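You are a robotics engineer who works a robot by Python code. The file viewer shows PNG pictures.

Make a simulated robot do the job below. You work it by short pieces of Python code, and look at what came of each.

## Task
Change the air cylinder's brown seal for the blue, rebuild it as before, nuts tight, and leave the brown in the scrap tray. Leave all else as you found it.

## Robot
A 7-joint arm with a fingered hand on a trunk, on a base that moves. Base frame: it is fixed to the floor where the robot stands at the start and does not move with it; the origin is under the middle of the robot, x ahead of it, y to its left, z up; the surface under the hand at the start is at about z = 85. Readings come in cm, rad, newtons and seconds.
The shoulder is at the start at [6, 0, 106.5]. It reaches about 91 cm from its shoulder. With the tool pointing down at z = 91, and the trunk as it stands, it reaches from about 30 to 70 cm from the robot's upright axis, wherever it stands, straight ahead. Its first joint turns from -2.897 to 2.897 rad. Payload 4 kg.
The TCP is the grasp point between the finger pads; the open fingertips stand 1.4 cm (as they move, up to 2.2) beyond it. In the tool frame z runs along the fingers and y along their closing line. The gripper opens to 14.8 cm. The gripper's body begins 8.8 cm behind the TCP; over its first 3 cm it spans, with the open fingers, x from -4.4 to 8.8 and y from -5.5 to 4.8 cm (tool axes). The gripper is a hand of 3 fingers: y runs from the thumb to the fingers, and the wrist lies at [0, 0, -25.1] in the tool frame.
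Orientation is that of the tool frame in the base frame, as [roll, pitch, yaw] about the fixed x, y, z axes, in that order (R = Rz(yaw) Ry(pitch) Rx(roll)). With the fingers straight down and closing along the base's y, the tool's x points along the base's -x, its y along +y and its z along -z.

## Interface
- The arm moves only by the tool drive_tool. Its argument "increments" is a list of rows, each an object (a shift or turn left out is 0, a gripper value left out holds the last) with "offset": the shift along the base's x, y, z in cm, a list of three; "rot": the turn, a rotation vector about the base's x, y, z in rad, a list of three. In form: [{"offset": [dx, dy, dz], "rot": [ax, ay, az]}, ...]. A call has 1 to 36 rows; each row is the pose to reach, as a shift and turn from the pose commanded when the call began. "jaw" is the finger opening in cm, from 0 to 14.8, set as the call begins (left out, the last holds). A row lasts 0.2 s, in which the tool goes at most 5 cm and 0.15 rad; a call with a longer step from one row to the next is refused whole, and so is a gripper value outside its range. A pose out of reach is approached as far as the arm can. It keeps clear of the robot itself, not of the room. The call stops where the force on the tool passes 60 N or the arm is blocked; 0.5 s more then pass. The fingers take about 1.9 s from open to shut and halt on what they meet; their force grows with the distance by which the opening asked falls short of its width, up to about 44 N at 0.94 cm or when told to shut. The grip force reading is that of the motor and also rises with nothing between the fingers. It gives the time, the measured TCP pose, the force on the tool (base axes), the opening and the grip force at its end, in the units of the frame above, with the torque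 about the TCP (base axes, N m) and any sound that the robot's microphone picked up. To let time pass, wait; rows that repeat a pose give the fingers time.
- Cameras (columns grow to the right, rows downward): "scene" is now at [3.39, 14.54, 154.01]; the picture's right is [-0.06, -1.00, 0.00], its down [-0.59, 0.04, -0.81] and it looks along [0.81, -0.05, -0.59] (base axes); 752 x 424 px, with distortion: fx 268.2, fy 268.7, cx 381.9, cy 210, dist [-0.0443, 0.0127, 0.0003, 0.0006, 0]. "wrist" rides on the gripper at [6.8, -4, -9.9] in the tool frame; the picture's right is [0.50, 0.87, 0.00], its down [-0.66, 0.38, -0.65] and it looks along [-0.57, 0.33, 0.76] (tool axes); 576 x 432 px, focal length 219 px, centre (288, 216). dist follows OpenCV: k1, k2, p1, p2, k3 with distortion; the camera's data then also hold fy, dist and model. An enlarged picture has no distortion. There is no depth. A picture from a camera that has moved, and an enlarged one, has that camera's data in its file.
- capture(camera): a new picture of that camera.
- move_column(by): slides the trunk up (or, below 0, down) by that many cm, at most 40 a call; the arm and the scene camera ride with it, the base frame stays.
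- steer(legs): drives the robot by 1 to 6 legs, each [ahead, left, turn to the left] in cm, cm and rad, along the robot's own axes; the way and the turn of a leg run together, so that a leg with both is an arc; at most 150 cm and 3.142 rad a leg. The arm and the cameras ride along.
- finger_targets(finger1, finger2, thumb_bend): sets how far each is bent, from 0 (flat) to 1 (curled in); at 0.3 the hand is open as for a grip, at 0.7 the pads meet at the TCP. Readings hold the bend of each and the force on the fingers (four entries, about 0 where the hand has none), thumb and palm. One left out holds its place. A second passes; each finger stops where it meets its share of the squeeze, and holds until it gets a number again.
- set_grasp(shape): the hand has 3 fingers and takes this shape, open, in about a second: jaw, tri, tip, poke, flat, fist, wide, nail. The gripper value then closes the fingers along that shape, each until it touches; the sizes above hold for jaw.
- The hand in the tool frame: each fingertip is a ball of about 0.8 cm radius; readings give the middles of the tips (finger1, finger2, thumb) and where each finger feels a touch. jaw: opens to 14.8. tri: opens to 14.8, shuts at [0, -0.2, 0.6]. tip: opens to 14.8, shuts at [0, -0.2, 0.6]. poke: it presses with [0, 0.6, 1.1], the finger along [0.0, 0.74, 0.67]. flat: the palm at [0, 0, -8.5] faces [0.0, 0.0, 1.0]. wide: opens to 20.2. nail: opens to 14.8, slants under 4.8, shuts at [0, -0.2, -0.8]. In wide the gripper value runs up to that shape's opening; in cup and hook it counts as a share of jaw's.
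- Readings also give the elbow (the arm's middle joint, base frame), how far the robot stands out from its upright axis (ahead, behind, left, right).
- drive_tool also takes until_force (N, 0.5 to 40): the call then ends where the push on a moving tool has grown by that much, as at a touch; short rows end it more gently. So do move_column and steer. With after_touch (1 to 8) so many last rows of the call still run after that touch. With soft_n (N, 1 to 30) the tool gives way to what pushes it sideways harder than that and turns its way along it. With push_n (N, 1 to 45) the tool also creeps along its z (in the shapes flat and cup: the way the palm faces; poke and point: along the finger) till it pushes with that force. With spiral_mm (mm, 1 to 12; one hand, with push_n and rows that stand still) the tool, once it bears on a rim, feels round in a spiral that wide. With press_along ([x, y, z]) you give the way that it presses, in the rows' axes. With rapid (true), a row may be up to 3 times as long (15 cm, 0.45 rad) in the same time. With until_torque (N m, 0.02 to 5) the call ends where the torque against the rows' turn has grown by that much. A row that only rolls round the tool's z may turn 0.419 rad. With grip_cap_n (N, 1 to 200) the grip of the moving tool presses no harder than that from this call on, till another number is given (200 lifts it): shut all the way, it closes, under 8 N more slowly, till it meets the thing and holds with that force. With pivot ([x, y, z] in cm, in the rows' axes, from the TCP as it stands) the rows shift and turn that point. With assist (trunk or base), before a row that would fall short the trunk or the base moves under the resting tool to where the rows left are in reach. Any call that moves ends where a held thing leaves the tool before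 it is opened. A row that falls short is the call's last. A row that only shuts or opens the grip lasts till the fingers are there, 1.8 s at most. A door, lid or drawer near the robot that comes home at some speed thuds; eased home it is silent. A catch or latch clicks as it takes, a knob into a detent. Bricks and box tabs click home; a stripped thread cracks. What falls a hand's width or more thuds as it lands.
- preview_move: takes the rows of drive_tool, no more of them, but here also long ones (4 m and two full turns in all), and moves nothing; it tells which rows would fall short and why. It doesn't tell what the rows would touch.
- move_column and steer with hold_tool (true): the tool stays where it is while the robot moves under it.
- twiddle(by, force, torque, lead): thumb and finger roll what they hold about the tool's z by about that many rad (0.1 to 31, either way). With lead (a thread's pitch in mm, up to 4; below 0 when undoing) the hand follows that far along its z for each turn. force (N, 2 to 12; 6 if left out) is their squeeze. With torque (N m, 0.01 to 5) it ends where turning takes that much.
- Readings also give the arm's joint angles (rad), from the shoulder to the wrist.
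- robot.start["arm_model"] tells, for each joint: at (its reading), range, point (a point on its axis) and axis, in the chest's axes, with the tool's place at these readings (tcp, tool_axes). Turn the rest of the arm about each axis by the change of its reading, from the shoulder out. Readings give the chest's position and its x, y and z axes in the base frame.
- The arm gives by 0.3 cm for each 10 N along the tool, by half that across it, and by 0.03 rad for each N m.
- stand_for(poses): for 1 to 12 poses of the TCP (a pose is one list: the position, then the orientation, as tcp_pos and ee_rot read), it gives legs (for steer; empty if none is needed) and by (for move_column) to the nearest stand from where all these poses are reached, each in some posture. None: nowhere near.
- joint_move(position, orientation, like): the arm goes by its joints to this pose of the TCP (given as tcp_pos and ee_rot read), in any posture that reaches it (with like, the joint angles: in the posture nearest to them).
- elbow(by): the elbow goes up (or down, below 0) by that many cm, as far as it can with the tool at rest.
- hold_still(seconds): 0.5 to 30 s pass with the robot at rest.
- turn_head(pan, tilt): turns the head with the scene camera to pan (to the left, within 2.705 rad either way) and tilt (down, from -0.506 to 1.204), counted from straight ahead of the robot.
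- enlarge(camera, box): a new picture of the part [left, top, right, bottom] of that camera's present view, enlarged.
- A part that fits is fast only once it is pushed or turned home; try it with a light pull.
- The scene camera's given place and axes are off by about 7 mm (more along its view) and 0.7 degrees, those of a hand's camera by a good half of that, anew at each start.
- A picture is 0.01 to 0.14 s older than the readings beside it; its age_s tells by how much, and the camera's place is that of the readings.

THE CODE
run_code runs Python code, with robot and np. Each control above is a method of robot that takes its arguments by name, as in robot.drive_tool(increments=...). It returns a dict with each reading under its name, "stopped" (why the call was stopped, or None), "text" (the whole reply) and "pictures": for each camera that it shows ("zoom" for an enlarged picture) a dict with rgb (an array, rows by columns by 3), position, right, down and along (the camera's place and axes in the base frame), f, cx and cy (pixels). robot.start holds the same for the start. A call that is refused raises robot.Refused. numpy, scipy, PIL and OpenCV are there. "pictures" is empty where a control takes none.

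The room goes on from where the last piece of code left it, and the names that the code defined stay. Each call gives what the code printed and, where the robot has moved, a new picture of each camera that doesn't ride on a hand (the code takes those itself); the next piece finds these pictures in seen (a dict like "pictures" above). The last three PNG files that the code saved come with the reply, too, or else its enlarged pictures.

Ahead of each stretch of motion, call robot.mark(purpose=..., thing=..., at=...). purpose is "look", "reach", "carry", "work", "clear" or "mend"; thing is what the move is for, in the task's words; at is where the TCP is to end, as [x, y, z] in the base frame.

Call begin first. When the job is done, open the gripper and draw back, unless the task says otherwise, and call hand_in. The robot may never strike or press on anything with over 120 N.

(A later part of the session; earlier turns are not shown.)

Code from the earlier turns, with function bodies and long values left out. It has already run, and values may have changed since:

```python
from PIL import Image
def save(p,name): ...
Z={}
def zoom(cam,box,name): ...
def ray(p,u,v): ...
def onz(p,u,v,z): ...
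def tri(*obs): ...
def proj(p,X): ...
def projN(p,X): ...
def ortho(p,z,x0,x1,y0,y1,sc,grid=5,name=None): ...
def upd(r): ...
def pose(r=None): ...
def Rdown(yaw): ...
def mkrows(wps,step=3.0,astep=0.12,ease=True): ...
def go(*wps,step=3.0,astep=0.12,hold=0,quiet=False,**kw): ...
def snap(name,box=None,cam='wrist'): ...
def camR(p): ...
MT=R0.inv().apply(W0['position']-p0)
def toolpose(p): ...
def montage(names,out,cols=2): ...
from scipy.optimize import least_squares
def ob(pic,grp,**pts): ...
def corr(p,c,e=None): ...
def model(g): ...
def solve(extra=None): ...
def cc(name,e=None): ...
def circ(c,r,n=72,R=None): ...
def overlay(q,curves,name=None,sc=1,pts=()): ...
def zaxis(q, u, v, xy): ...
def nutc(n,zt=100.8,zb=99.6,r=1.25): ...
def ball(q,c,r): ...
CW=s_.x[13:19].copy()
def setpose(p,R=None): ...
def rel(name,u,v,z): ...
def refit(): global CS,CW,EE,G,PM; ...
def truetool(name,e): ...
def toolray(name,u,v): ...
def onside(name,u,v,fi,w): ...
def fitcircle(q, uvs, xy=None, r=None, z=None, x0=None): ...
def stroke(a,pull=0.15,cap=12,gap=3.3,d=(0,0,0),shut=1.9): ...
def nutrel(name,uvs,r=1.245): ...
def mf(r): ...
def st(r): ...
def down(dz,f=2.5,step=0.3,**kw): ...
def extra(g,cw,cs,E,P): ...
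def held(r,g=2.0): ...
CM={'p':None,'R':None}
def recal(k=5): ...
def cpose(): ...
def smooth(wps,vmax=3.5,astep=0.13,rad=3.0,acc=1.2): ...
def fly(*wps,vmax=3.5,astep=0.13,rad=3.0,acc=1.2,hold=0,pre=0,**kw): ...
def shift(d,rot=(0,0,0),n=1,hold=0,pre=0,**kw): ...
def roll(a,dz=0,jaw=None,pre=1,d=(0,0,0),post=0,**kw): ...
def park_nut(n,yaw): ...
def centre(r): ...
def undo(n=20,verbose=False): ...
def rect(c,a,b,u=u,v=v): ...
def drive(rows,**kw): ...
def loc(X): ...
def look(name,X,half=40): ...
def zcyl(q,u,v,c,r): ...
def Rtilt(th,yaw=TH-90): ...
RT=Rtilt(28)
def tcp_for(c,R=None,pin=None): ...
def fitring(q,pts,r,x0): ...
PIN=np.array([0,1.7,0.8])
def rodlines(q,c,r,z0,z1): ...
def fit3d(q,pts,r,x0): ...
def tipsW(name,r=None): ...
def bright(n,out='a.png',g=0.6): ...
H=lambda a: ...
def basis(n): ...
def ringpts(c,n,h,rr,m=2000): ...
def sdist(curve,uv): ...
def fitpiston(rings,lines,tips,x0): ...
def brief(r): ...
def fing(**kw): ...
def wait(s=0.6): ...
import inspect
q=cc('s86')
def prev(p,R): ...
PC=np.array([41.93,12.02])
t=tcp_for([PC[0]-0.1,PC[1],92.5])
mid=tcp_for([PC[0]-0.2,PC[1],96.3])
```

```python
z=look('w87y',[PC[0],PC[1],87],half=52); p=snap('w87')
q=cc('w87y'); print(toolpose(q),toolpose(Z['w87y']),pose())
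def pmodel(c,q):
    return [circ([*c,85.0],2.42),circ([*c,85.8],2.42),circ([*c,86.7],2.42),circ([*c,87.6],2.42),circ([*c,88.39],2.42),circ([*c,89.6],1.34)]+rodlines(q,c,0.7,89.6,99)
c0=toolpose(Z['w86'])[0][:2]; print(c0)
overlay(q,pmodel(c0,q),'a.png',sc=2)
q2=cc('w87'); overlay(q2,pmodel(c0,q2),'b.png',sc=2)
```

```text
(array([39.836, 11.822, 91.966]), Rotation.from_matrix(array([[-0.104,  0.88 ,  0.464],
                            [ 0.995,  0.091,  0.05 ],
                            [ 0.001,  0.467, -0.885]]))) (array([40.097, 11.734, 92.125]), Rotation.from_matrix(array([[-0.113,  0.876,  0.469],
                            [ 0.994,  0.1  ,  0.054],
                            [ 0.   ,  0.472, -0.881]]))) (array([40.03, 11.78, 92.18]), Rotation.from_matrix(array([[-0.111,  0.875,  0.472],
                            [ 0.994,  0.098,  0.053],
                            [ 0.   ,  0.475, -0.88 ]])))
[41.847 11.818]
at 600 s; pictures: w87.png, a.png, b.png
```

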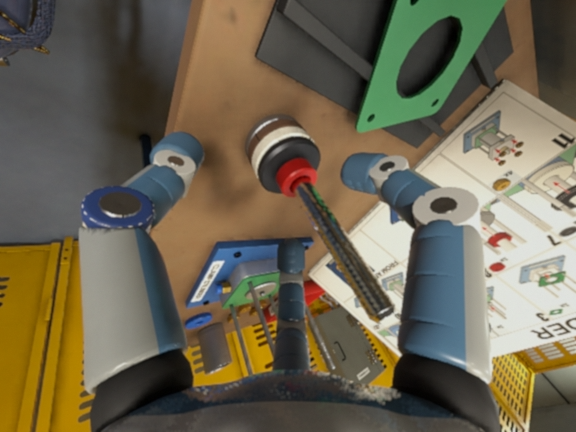

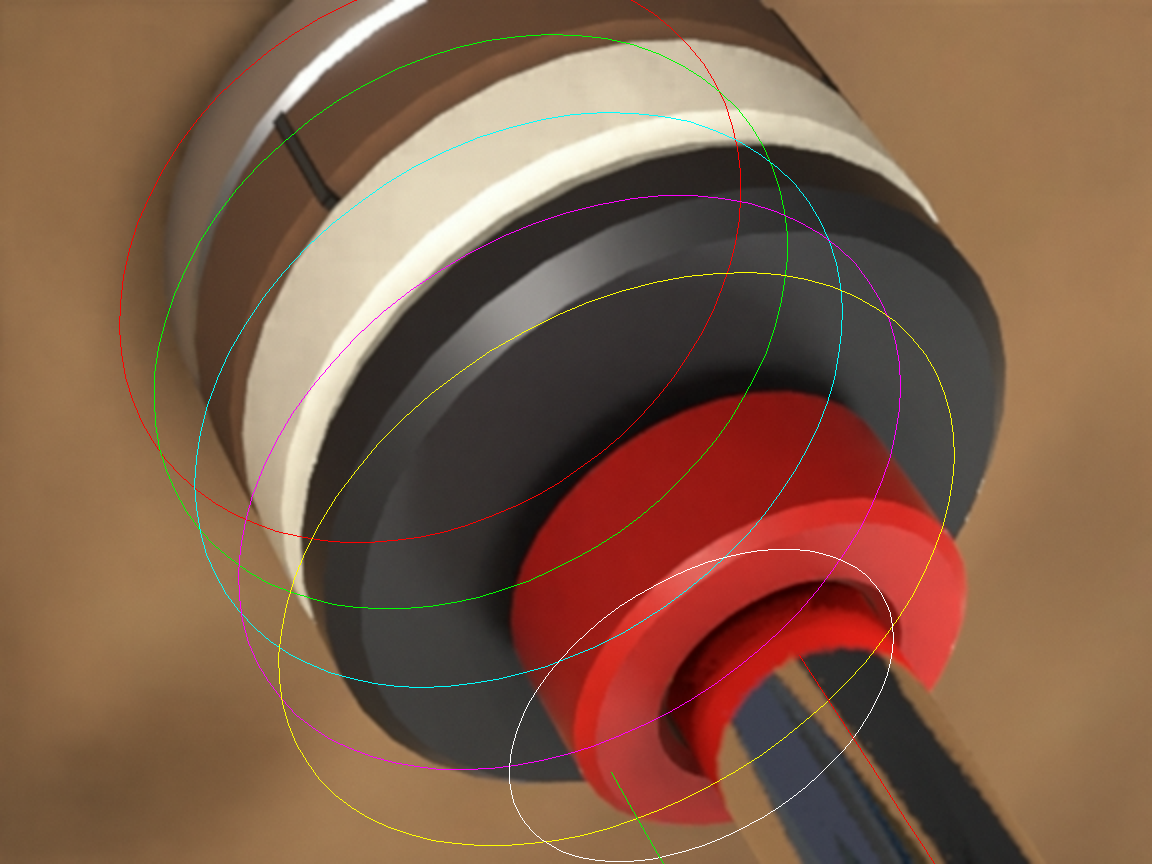

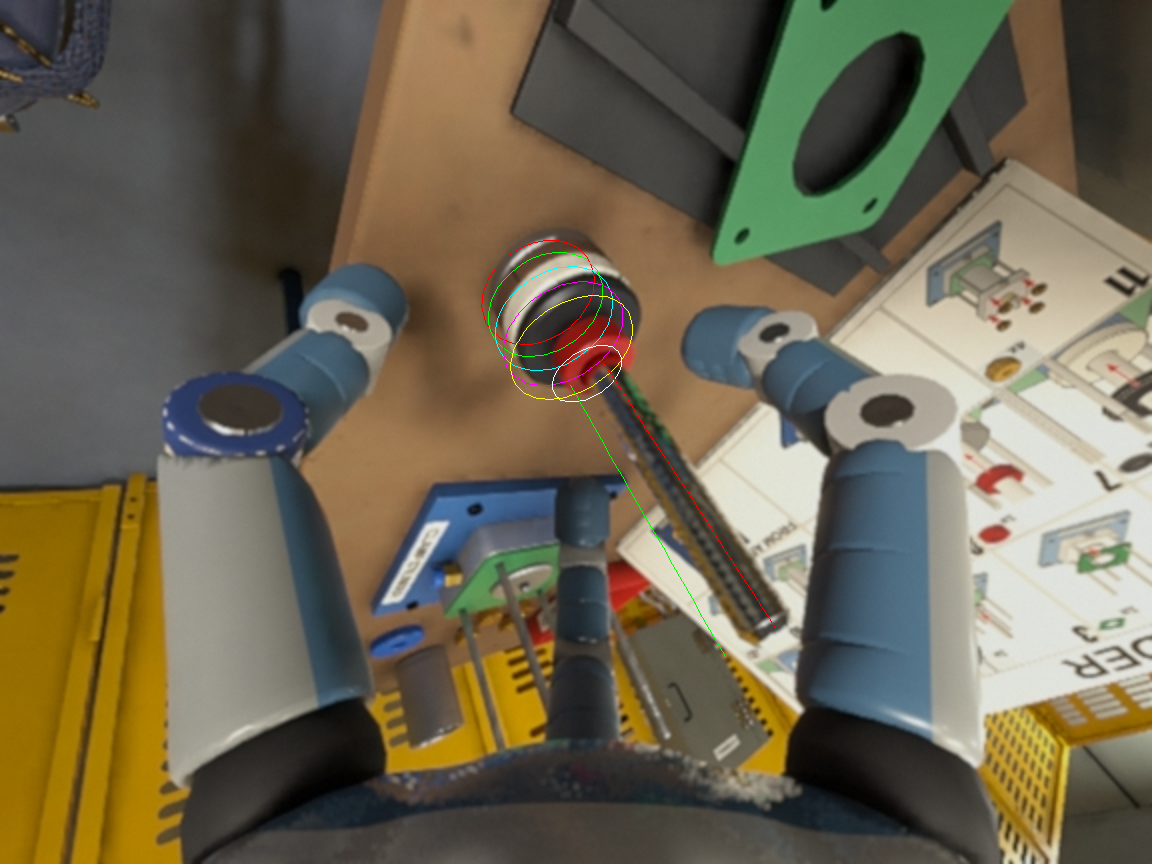

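```python
z2=snap('w87t',[355,285,415,330]); 
W=np.array([(245,420),(262,325),(340,203),(480,92),(560,56),(685,39),(770,57),(830,88)])/2
B=np.array([(305,510),(350,375),(450,262),(600,172),(740,143),(830,162)])/2
print(fitcircle(q,W,r=2.42,x0=[42,12,86.7]),fitcircle(q,B,r=2.42,x0=[42,12,87.6]))
print(fitcircle(q,W,r=2.42,z=86.7,x0=[42,12]),fitcircle(q,B,r=2.42,z=87.6,x0=[42,12]))
print(Z['w87y']['position'],Z['w87']['position'],Z['w87t']['position'])
```

```text
((array([41.801, 12.442]), 2.42, np.float64(86.87501350063094)), array([-0.008,  0.015, -0.006, -0.008,  0.008,  0.003, -0.008,  0.004])) ((array([42.277, 12.168]), 2.42, np.float64(87.31183256872713)), array([-0.002,  0.009, -0.011, -0.003,  0.015, -0.008]))
((array([41.922, 12.387]), 2.42, 86.7), array([ 0.007,  0.02 , -0.011, -0.017,  0.001,  0.002, -0.002,  0.02 ])) ((array([42.06 , 12.275]), 2.42, 87.6), array([-0.022,  0.011,  0.002,  0.007,  0.012, -0.026]))
[31.16 17.74 99.  ] [31.16 17.74 99.  ] [31.16 17.74 99.  ]
at 600 s; pictures: w87t.png
```

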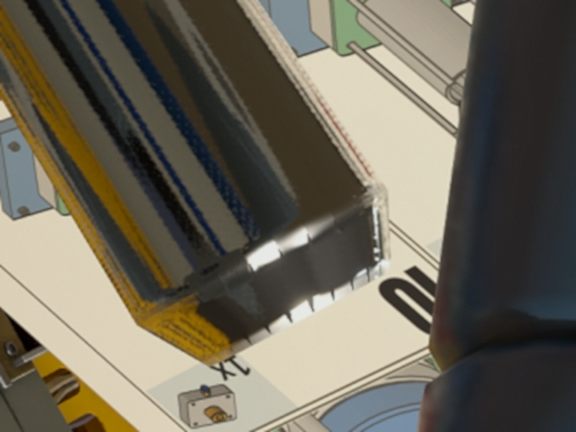

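```python
qt=cc('w87t')
def fitv(rings,tips,x0):
    def f(x):
        out=[]
        for q,pts,h,rr in rings:
            for uv in pts:
                o,d=ray(q,*uv); P=o+d*(x[2]+h-o[2])/d[2]; out.append(np.linalg.norm(P[:2]-x[:2])-rr)
        for q,uv,h in tips:
            o,d=ray(q,*uv); out+=list(np.cross(np.r_[x[:2],x[2]+h]-o,d))
        return out
    s=least_squares(f,x0,loss='soft_l1',f_scale=0.08); return s.x,np.round(s.fun,2)
c,f=fitv([(q,W,1.7,2.42),(q,B,2.6,2.42)],[(qt,(300,312),14.0)],[42,12,85]); print(c,f)
pt,Rt_=toolpose(Z['w87y']); print(pt+Rt_.apply(PIN), c-(pt+Rt_.apply(PIN)))
print(tipsW('w87y'))
print(CW, MT)
```

```text
[41.917 12.386 85.095] [ 0.04  0.07  0.06  0.06  0.07  0.05  0.03  0.04 -0.06 -0.06 -0.09 -0.09 -0.09 -0.12  0.01  0.02  0.01]
[41.962 11.946 92.222] [-0.044  0.441 -7.127]
[[41.702 15.469 92.617]
 [42.611  8.376 92.554]
 [34.918 11.155 88.3  ]]
[-0.05  -0.201 -0.145  0.    -0.011  0.002] [ 6.982 -3.982 -9.931]
at 600 s; pictures: none, as the robot has not moved
```

```python
p0,_=cpose()
r=shift([0,0.3,-1.9],n=2); print(r['bend'],r['fingertips'])
if r['fingertips'][2][1]<-7.9:
    r=fly([p0[0],p0[1]+0.3,86.5],vmax=1.2,hold=1); st(r)
p=snap('w88'); z=look('w88z',[PC[0],PC[1]+0.3,86.8],half=90)
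```

```text
t 601.3 pos [40.05, 12.12, 90.4] cmd [39.97 12.11 90.51] rot [2.647, 0.002, 1.682] F [0.2, -0.3, -1.1] None gap 9.06 [0.1, 0.1, 0.0, 0.0, 0.0, 0.0] stop 
[0.52, 0.52, 0.32] [[3.53, 2.01, 0.52], [-3.62, 2.07, 0.62], [0.05, -8.02, 0.69]]
t 602.6 pos [40.09, 12.1, 86.28] cmd [39.97 12.11 86.5 ] rot [2.647, 0.002, 1.682] F [-0.9, 0.1, 0.9] None gap 9.79 [0.0, 0.0, 0.0, 0.0, 0.0, 0.0] stop 
mean None tips [[3.53, 2.01, 0.52], [-3.62, 2.07, 0.62], [-0.03, -8.67, 0.5]] touch None
at 603 s; pictures: scene, w88.png, w88z.png
```

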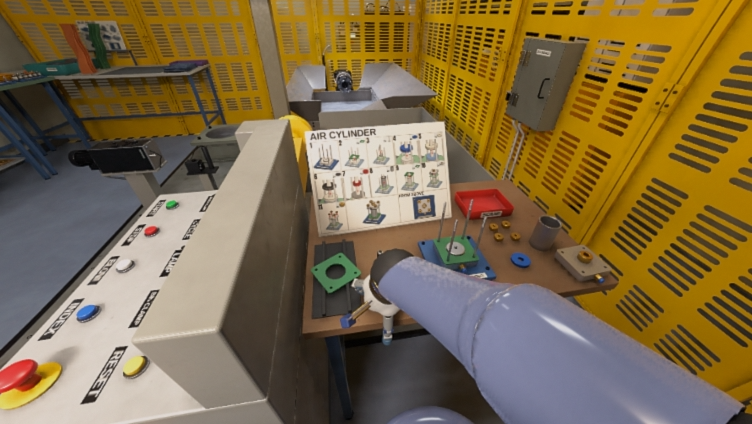

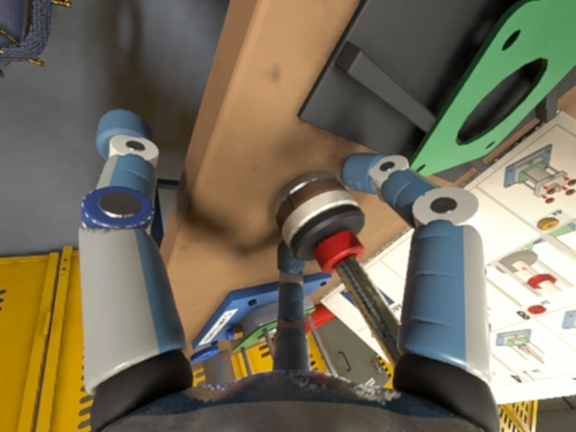

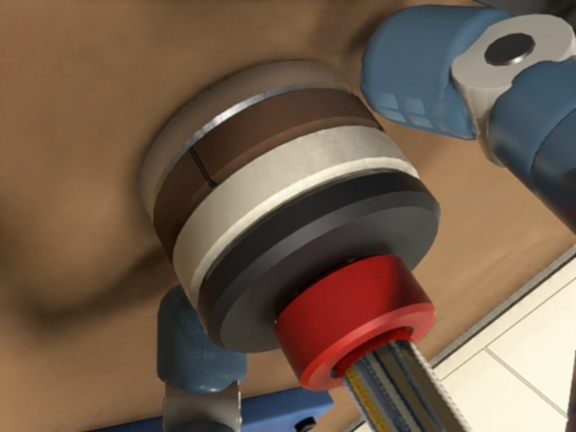

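```python
z=snap('w88y',[265,160,385,280]); q=cc('w88y'); print(z['rgb'].shape)
overlay(q,pmodel([41.92,12.39],q),'a.png',sc=2)
pt,Rt_=toolpose(z); print(pt, pt+Rt_.apply(PIN), tipsW('w88y'))
bright if False else None
Image.fromarray(z['rgb']).resize((z['rgb'].shape[1]*2,z['rgb'].shape[0]*2),Image.BICUBIC).save('b.png')
```

```text
(432, 576, 3)
[39.998 12.    86.289] [41.863 12.211 86.388] [[41.606 15.734 86.784]
 [42.509  8.64  86.719]
 [32.646 11.141 81.747]]
at 603 s; pictures: w88y.png, a.png, b.png
```

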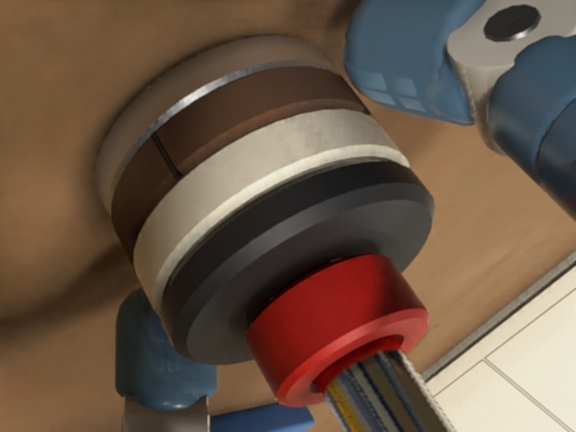

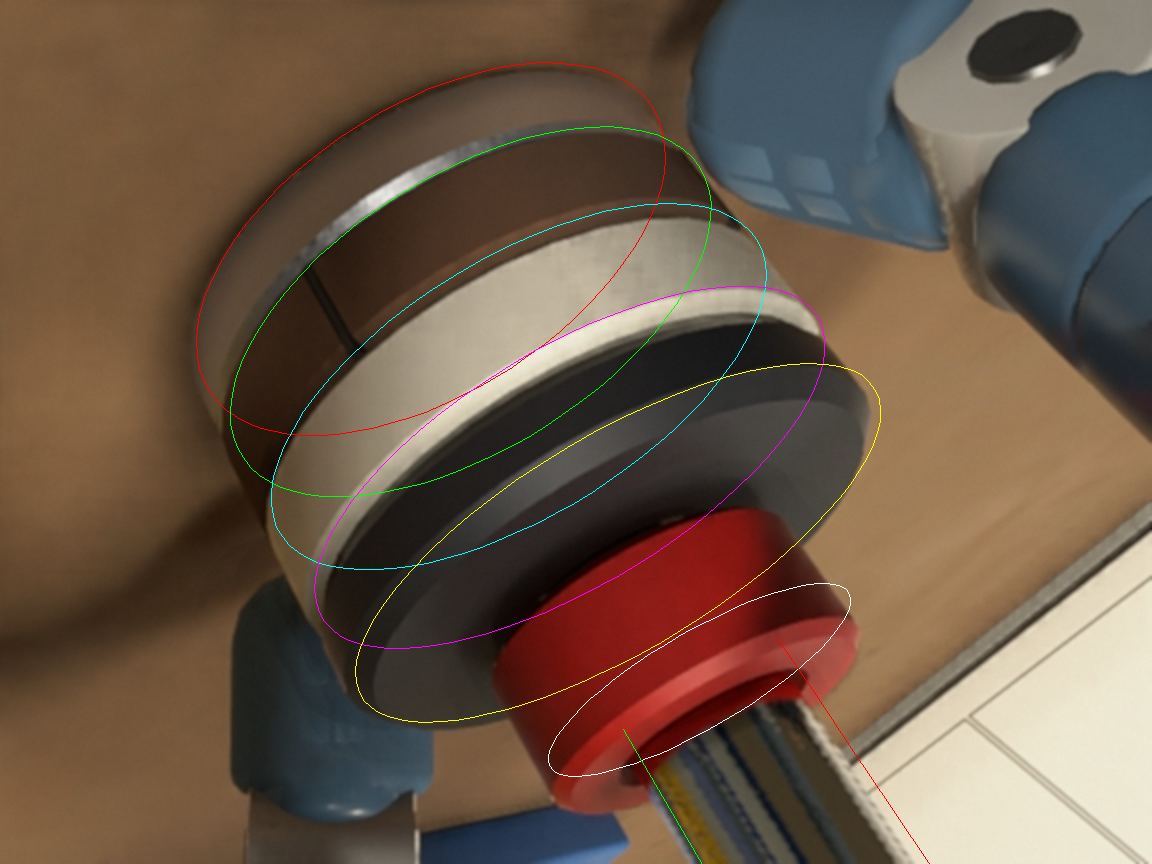

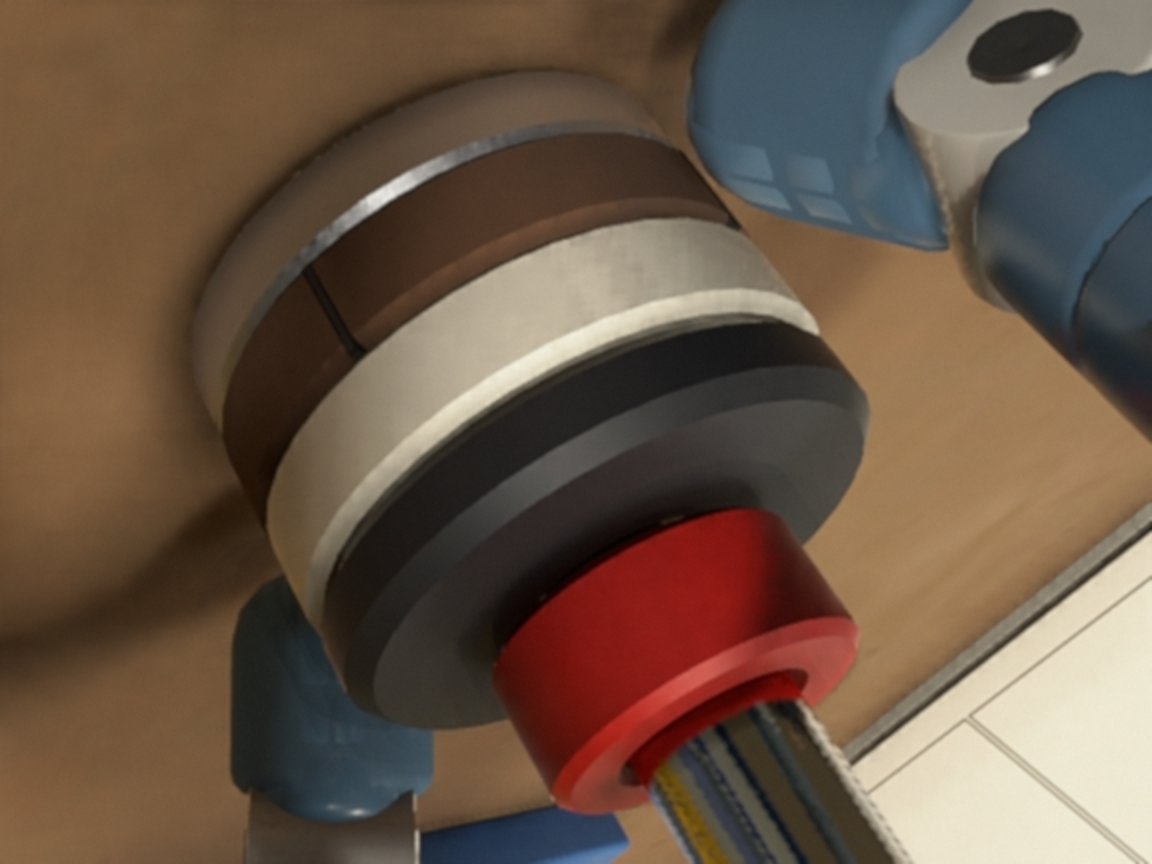

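```python
Br=np.array([(228,400),(255,330),(310,266),(380,213),(470,163),(560,136),(620,132),(680,148)])/2
W=np.array([(268,510),(290,440),(362,355),(450,292),(540,246),(620,221),(680,217),(735,226)])/2
B=np.array([(326,600),(340,560),(400,490),(500,408),(600,352),(700,322),(770,319),(815,333)])/2
Fl=np.array([(195,340),(215,268),(270,198),(340,138),(430,92),(520,70),(590,75)])/2
for nm,P_,z0 in [('fl',Fl,85),('br',Br,85.8),('w',W,86.7),('b',B,87.6)]:
    print(nm,fitcircle(q,P_,r=2.42,x0=[42,12,z0]),fitcircle(q,P_,r=2.42,z=z0+0.05,x0=[42,12]))
print(fitv([(q,Fl,0,2.42),(q,Br,0.8,2.42),(q,W,1.7,2.42),(q,B,2.6,2.42)],[],[42,12,85]))
```

```text
fl ((array([42.069, 12.251]), 2.42, np.float64(84.86302075623429)), array([-0.005,  0.012, -0.012,  0.008, -0.003, -0.003,  0.003])) ((array([41.874, 12.356]), 2.42, 85.05), array([-0.027,  0.01 , -0.004,  0.02 ,  0.005, -0.007, -0.018]))
br ((array([41.68, 12.46]), 2.42, np.float64(86.01613240493826)), array([-0.021,  0.023,  0.017, -0.015, -0.004, -0.007, -0.003,  0.009])) ((array([41.877, 12.364]), 2.42, 85.85), array([ 0.005,  0.03 ,  0.012, -0.027, -0.016, -0.011,  0.004,  0.035]))
w ((array([41.749, 12.406]), 2.42, np.float64(86.90037306764317)), array([-0.015,  0.012,  0.019, -0.011, -0.007,  0.   , -0.016,  0.016])) ((array([41.95 , 12.302]), 2.42, 86.75), array([ 0.015,  0.019,  0.01 , -0.025, -0.018, -0.001, -0.006,  0.045]))
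b ((array([42.073, 12.241]), 2.42, np.float64(87.74920644125739)), array([-0.002,  0.017, -0.031,  0.001,  0.031, -0.005, -0.021,  0.009])) ((array([42.234, 12.162]), 2.42, 87.64999999999999), array([ 0.022,  0.028, -0.035, -0.011,  0.02 , -0.009, -0.012,  0.034]))
(array([41.243, 12.675, 85.618]), array([-0.12, -0.03, -0.01,  0.02,  0.  , -0.03, -0.08, -0.05,  0.05,  0.07,  0.06,  0.06,  0.04,  0.01, -0.03, -0.05,  0.05,  0.1 ,  0.09,  0.08,  0.05,
       -0.  , -0.03, -0.13, -0.08, -0.08, -0.03, -0.01, -0.07, -0.12, -0.14]))
at 603 s; pictures: none, as the robot has not moved
```

```python
r=shift([0,0.13,-0.22],grip_cap_n=27,hold=1); print(r['bend'])
z=snap('w89a',[265,160,385,280]); pt,Rt_=toolpose(z); print(pt+Rt_.apply([0,1.8,0.6]))
robot.mark(purpose='work',thing='brown seal',at=list(map(float,CM['p'])))
r=fing(finger1=0.578,finger2=0.578)
z=snap('w89b',[265,160,385,280]); print(tipsW('w89b'))
p=snap('w89')
```

```text
t 603.1 pos [40.08, 12.18, 86.0] cmd [39.97 12.24 86.28] rot [2.647, 0.002, 1.684] F [-0.6, 0.4, -1.0] None gap 9.64 [0.0, 0.0, 0.0, 0.0, 0.0, 0.1] stop 
[0.52, 0.52, 0.3]
[41.82  12.278 86.381]
[0.57, 0.56, 0.3] [[2.87, 1.54, 0.66], [-2.99, 1.48, 0.61], [0.02, -8.52, 0.47]] [8.7, 9.1, 0.0, 0.0, 0.0, 0.0] [[2.42, 1.55, 0.61], [-2.45, 1.4, 0.63], None] [0.89 0.18 1.11] [1.5, -0.4, 1.6] []
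[[41.32  15.094 86.25 ]
 [41.901  9.263 86.263]
 [32.748 11.261 81.648]]
at 604 s; pictures: scene, w89a.png, w89b.png, w89.png
```

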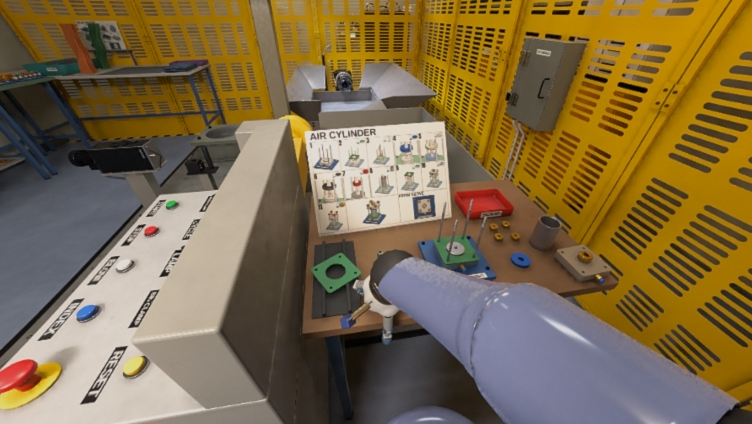

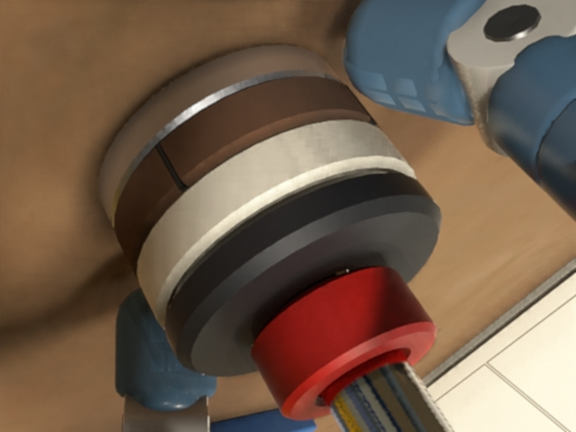

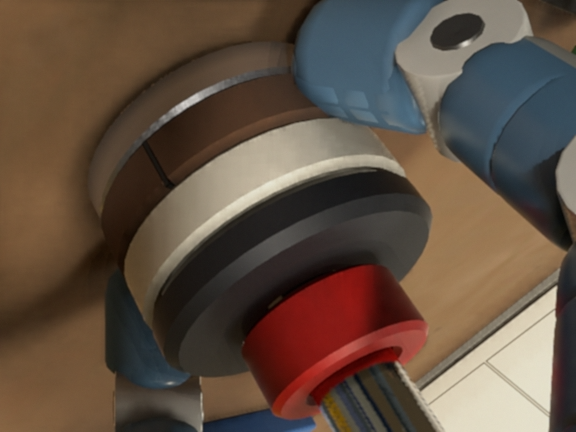

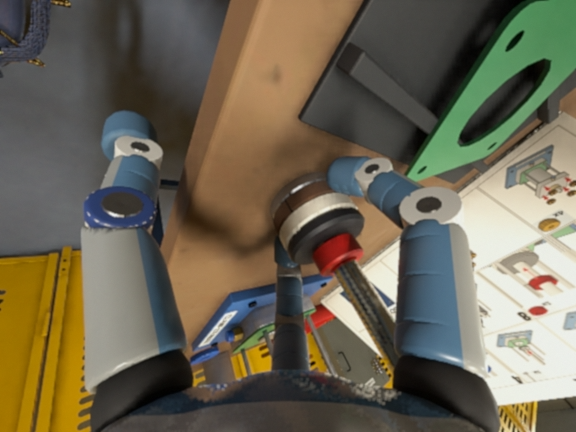

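```python
rows=[{'offset':[float(0.1*min(1,z/0.6)),0.01,z]} for z in (0.15,0.4,0.7,1.1,1.5,2.0)]; rows+=[rows[-1]]*3
r=drive(rows); brief(r); st(r)
z=snap('w90b',[245,130,405,280]); print(tipsW('w90b')); p=snap('w90')
```

```text
t 606.2 pos [39.98, 12.4, 88.05] cmd [40.07 12.25 88.28] rot [2.649, 0.003, 1.682] F [1.1, -0.2, -1.8] [ 0.31 -0.21 -1.55] gap 8.91 [8.7, 8.9, 0.1, 0.1, 0.0, 0.0] stop 
mean [ 0.31 -0.21 -1.55] tips [[2.87, 1.54, 0.66], [-3.04, 1.43, 0.6], [0.02, -8.52, 0.47]] touch [[2.44, 1.49, 0.58], [-2.4, 1.25, 0.55], None]
[[41.393 15.157 88.018]
 [41.936  9.271 88.02 ]
 [32.817 11.312 83.432]]
at 606 s; pictures: scene, w90b.png, w90.png
```

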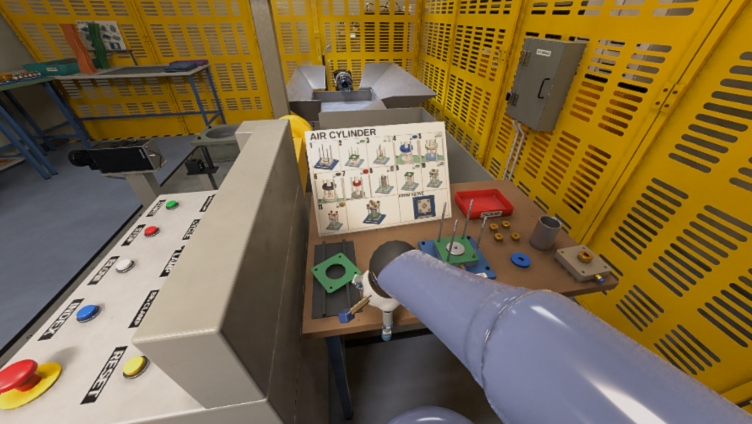

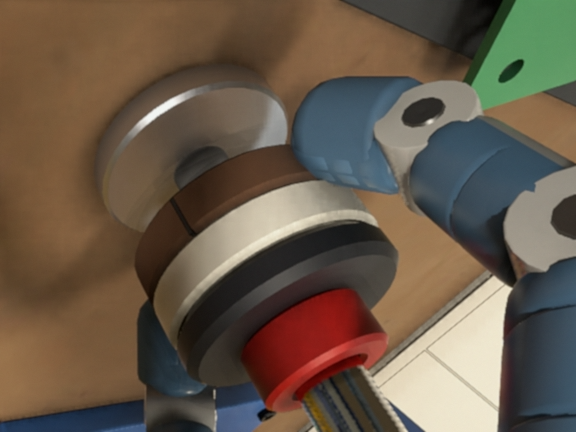

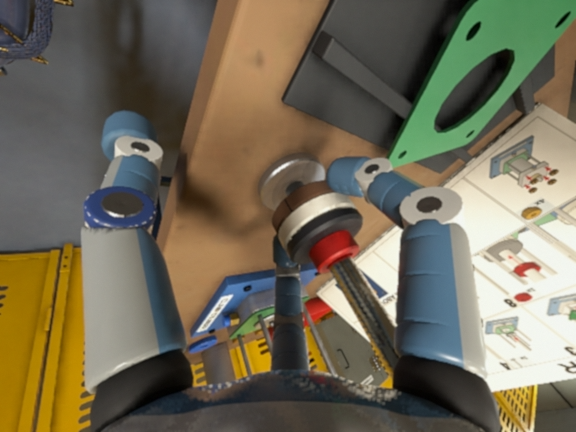

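```python
z=snap('w90c',[265,160,385,280])
a=Z['w89b']['rgb'].astype(float); b=z['rgb'].astype(float)
im=np.stack([a.mean(2),b.mean(2),b.mean(2)],-1); Image.fromarray(np.clip(im*1.3,0,255).astype(np.uint8)).resize((1152,864),Image.BICUBIC).save('a.png')
Image.fromarray(z['rgb']).resize((1152,864),Image.BICUBIC).save('b.png')
```

```text
at 606 s; pictures: w90c.png, a.png, b.png
```

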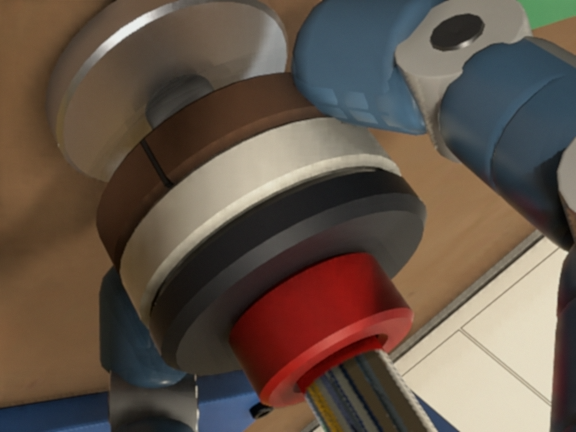

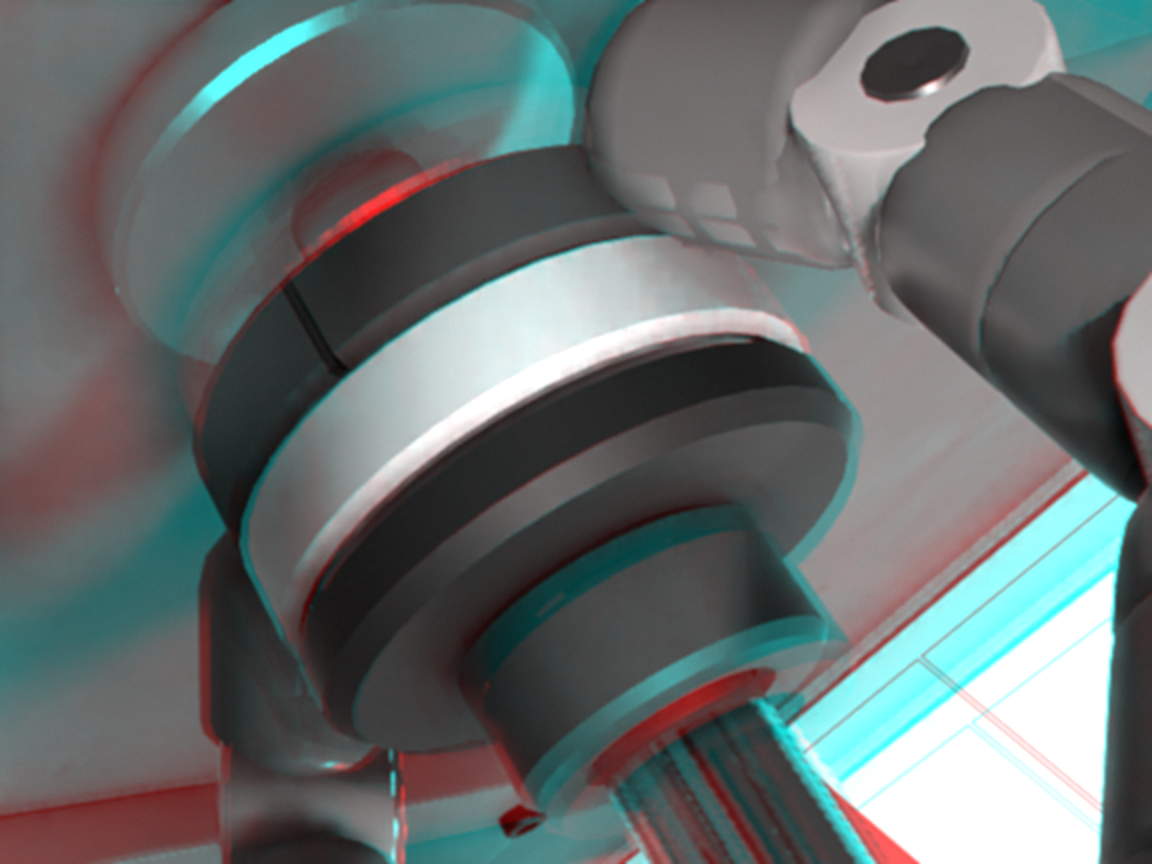

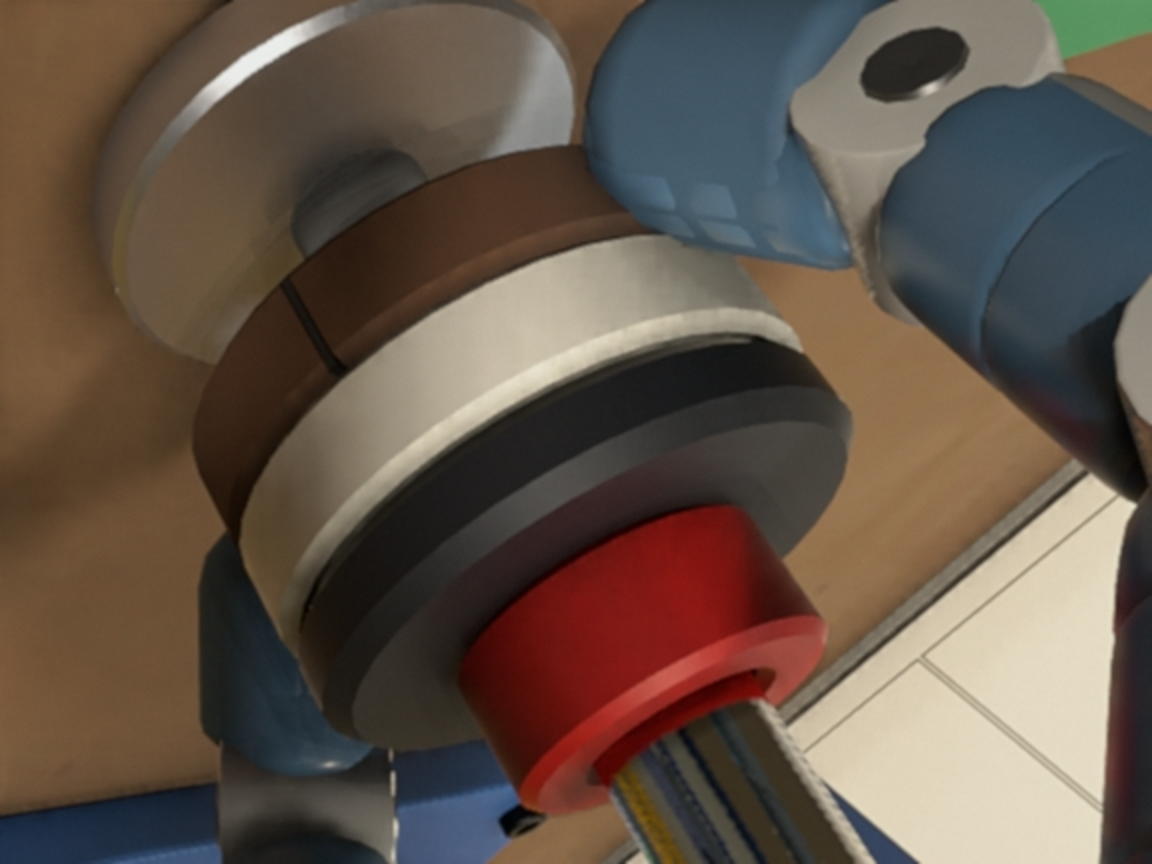

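```python
robot.mark(purpose='carry',thing='brown seal with the rings above it',at=list(map(float,tcp_for([41.0,3.5,85.9]))))
p0,_=cpose()
r=fly([p0[0]-0.06,p0[1]-0.03,p0[2]+10.0],vmax=1.1,acc=0.4,hold=2); st(r)
z=snap('w91c',[265,160,385,280]); p=snap('w91')
```

```text
t 609.1 pos [39.95, 12.14, 97.99] cmd [40.01 12.22 98.28] rot [2.649, 0.001, 1.682] F [-0.2, -0.8, -0.8] [-0.13 -0.84 -2.13] gap 8.87 [8.6, 9.0, 0.0, 0.1, 0.1, 0.1] stop 
mean [-0.13 -0.84 -2.13] tips [[2.99, 1.34, 0.6], [-3.04, 1.43, 0.6], [0.02, -8.52, 0.47]] touch [[2.43, 1.6, 0.63], [-2.36, 1.35, 0.49], None]
at 609 s; pictures: scene, w91c.png, w91.png
```

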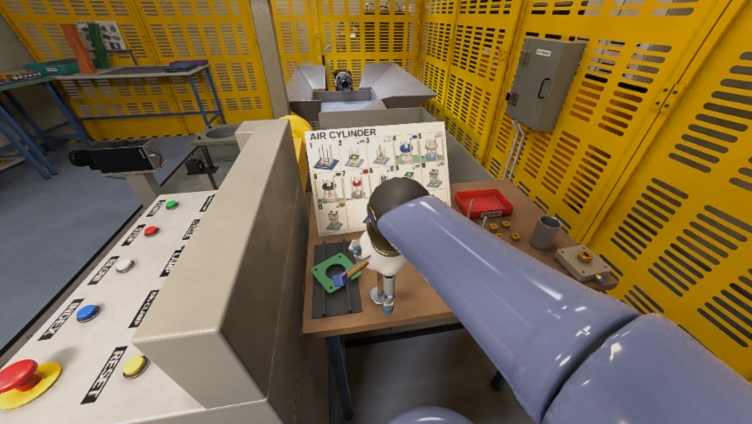

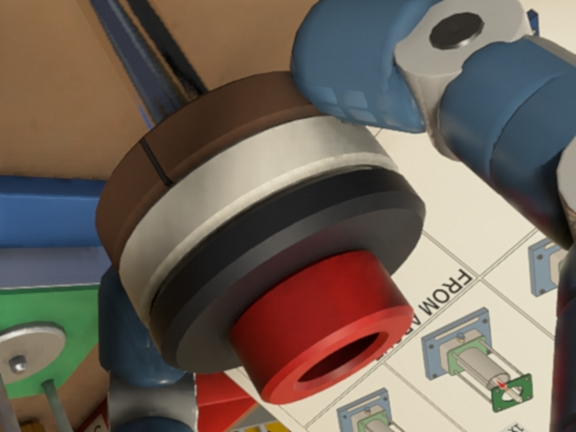

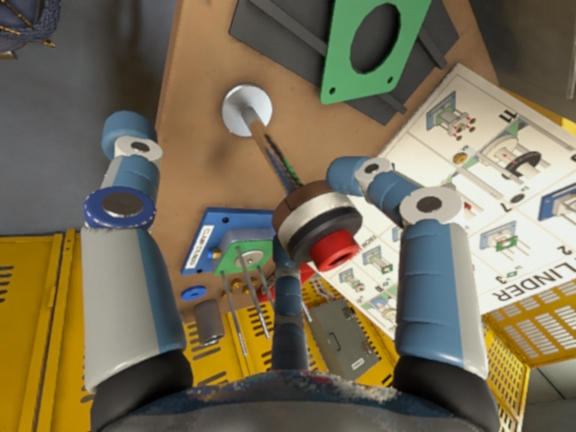

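```python
p0,_=cpose(); SP=np.array([41.0,3.5])
t=tcp_for([*SP,0],pin=np.array([0,1.45,0.6])); print(t)
r=fly([p0[0],p0[1],101.6],[t[0],t[1],101.6],[t[0],t[1],86.9],vmax=1.8,acc=0.45,rad=1.8,hold=1); st(r)
z=snap('w92c',[245,130,405,280]); p=snap('w92')
```

```text
[39.448  3.325 -0.151]
t 613.0 pos [39.26, 3.22, 86.78] cmd [39.45  3.32 86.9 ] rot [2.648, 0.001, 1.685] F [-0.2, 0.1, -0.8] None gap 8.87 [8.7, 8.7, 0.0, 0.1, 0.0, 0.0] stop 
mean None tips [[2.99, 1.34, 0.6], [-3.04, 1.43, 0.6], [0.02, -8.52, 0.47]] touch [[2.42, 1.47, 0.61], [-2.43, 1.31, 0.55], None]
at 613 s; pictures: scene, w92c.png, w92.png
```

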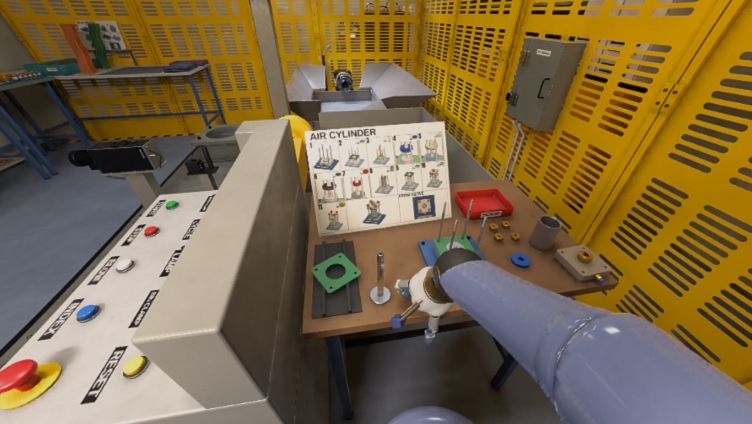

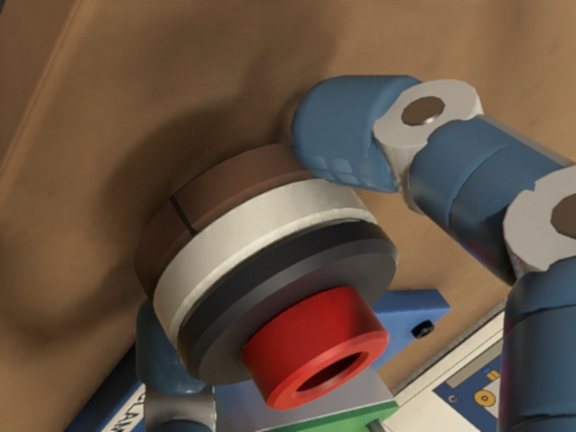

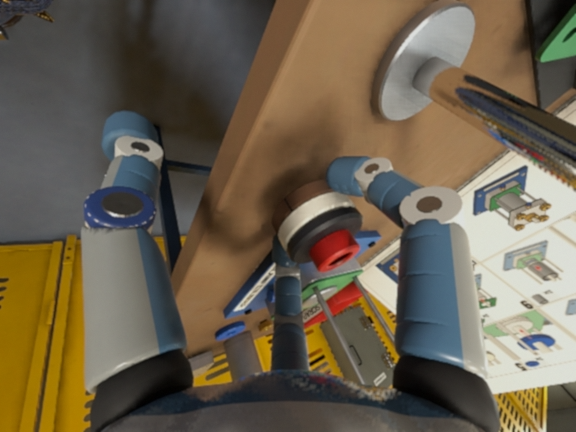

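```python
r=down(1.6,f=3.5,step=0.2); st(r)
z=snap('w93c',[245,130,405,280]); print(tipsW('w93c'))
```

```text
t 614.9 pos [39.45, 3.23, 85.78] cmd [39.45  3.32 85.78] rot [2.649, 0.001, 1.684] F [-0.1, 0.1, -1.9] None gap 9.46 [4.5, 4.4, 0.1, 0.1, 0.0, 0.1] stop stopped in row 7: the force on the tool changed by as much as was aske
mean None tips [[2.93, 1.97, 0.82], [-3.01, 2.19, 0.78], [0.02, -8.52, 0.47]] touch [[2.3, 2.18, 0.75], [-2.56, 2.08, 0.7], None]
[[41.071  6.173 86.   ]
 [41.91   0.29  86.136]
 [32.043  2.229 81.355]]
at 615 s; pictures: scene, w93c.png
```

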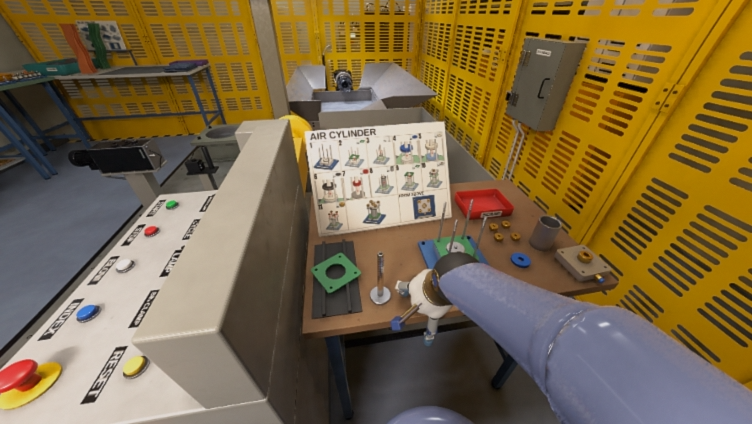

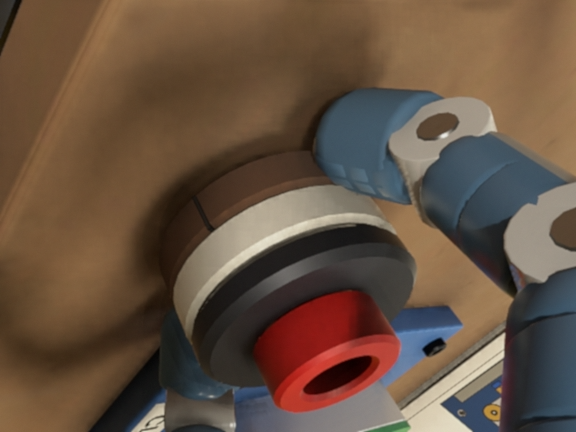

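```python
z=snap('w93d',[275,165,395,285]); q=cc('w93d')
Image.fromarray(np.clip(z['rgb']*1.4,0,255).astype(np.uint8)).resize((1152,864),Image.BICUBIC).save('b.png')
s=snap('s93',[390,260,470,350],cam='scene')
print(r['text'])
```

```text
time: 614.9
tcp_pos: [39.45, 3.23, 85.78]
ee_rot: [2.649, 0.001, 1.684]
ft_force: [-0.1, 0.1, -1.9]
torque: [0.01, 0.04, 0.01]
finger_gap: 9.46
finger_force: 4.4
shape: fingers
bend: [0.55, 0.53, 0.3]
finger forces: [4.5, 4.4, 0.1, 0.1, 0.0, 0.1]
fingertips: [[2.93, 1.97, 0.82], [-3.01, 2.19, 0.78], [0.02, -8.52, 0.47]]
touch: [[2.3, 2.18, 0.75], [-2.56, 2.08, 0.7], -]
joint angles: [-0.119, -0.307, -0.024, 2.501, 0.003, 0.456, -0.024]
elbow: [-0.39, -0.81, 123.73]
joints allow a turn about the tool's z of: [2.793, -4.189]
trunk travel left (down, up): [-34.2, 24.8]
robot x, y, heading: [-0.09, 0.24, -0.003]
stands out: [43.4, 28.5, 32.8, 26.1]
chest position: [-0.01, 0.02, 90.61]
chest axes: [[1.0, 0.0, 0.0], [0.0, 1.0, -0.0001], [0.0, 0.0001, 1.0]]
head pan, tilt: [-0.059, 0.632]
stopped in row 7: the force on the tool changed by as much as was asked; the commanded pose now lies on the row's line, as far along as the tool got
at 615 s; pictures: w93d.png, b.png, s93.png
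```

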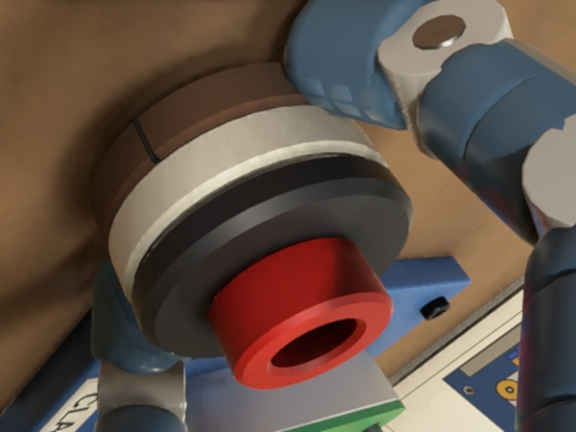

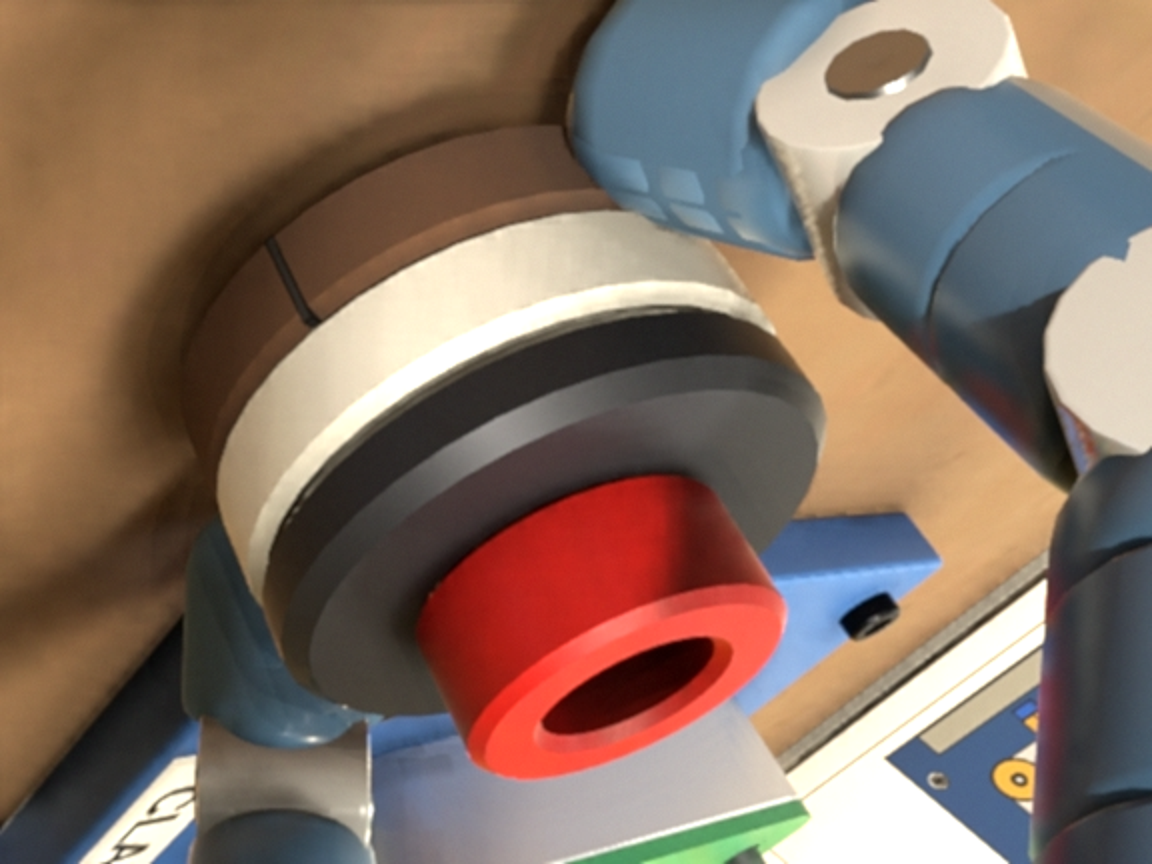

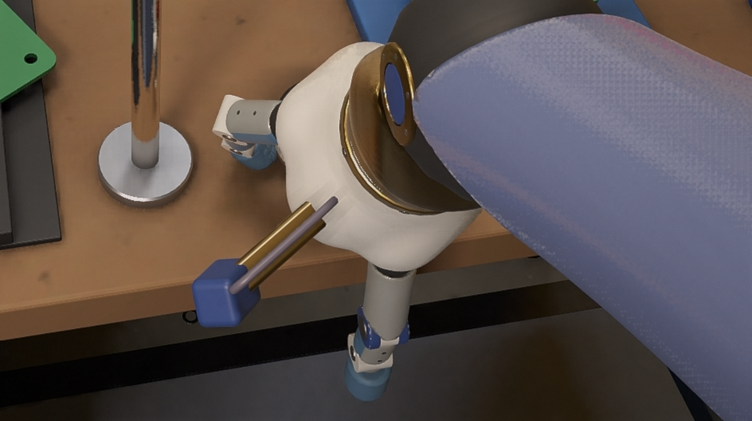

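```python
Br=np.array([(185,370),(210,300),(267,242),(340,188),(420,150),(500,128),(560,126)])/2
W=np.array([(218,480),(240,410),(320,322),(400,271),(480,233),(560,213),(620,210)])/2
BT=np.array([(310,660),(330,600),(400,530),(500,462),(600,413),(700,390),(770,395),(815,440),(800,510)])/2
RTp=np.array([(485,745),(520,690),(600,640),(700,603),(755,603),(777,630),(720,697),(620,755),(530,775)])/2
print(fit3d(q,BT,2.2,[41,3.4,88])); print(fit3d(q,RTp,1.2,[41,3.4,89.5])); print(fit3d(q,Br,2.42,[41.4,3.4,85.5])); print(fit3d(q,W,2.42,[41.4,3.4,86.5]))
c,n,f=fitpiston([(q,Br,0,2.42),(q,W,0.9,2.42)],[],[],[41.4,3.3,85.5,0,0]); print(c,np.degrees(n[:2]),f)
print(tipsW('w93d'))
```

```text
(array([40.859,  3.468, 88.48 ]), array([-5.571,  1.355]), array([-0.02,  0.04, -0.01, -0.03,  0.02,  0.01,  0.  , -0.01,  0.01]))
(array([40.833,  3.432, 89.494]), array([-6.435,  0.094]), array([-0.01,  0.03, -0.02,  0.  , -0.  ,  0.02, -0.02,  0.02, -0.01]))
(array([42.521,  2.767, 84.377]), array([ 3.214, -4.821]), array([-0.  ,  0.01, -0.02,  0.01,  0.  , -0.  ,  0.  ]))
(array([41.7  ,  3.144, 86.248]), array([-3.001, -1.755]), array([-0.  , -0.  ,  0.01, -0.02,  0.01, -0.  , -0.  ]))
[41.403  3.511 85.587] [-3.296 -4.583] [-0.    0.03  0.01  0.02  0.02  0.01 -0.03 -0.01 -0.04 -0.01 -0.01  0.02  0.   -0.03]
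[[41.071  6.173 86.   ]
 [41.91   0.29  86.136]
 [32.043  2.229 81.355]]
at 615 s; pictures: none, as the robot has not moved
```

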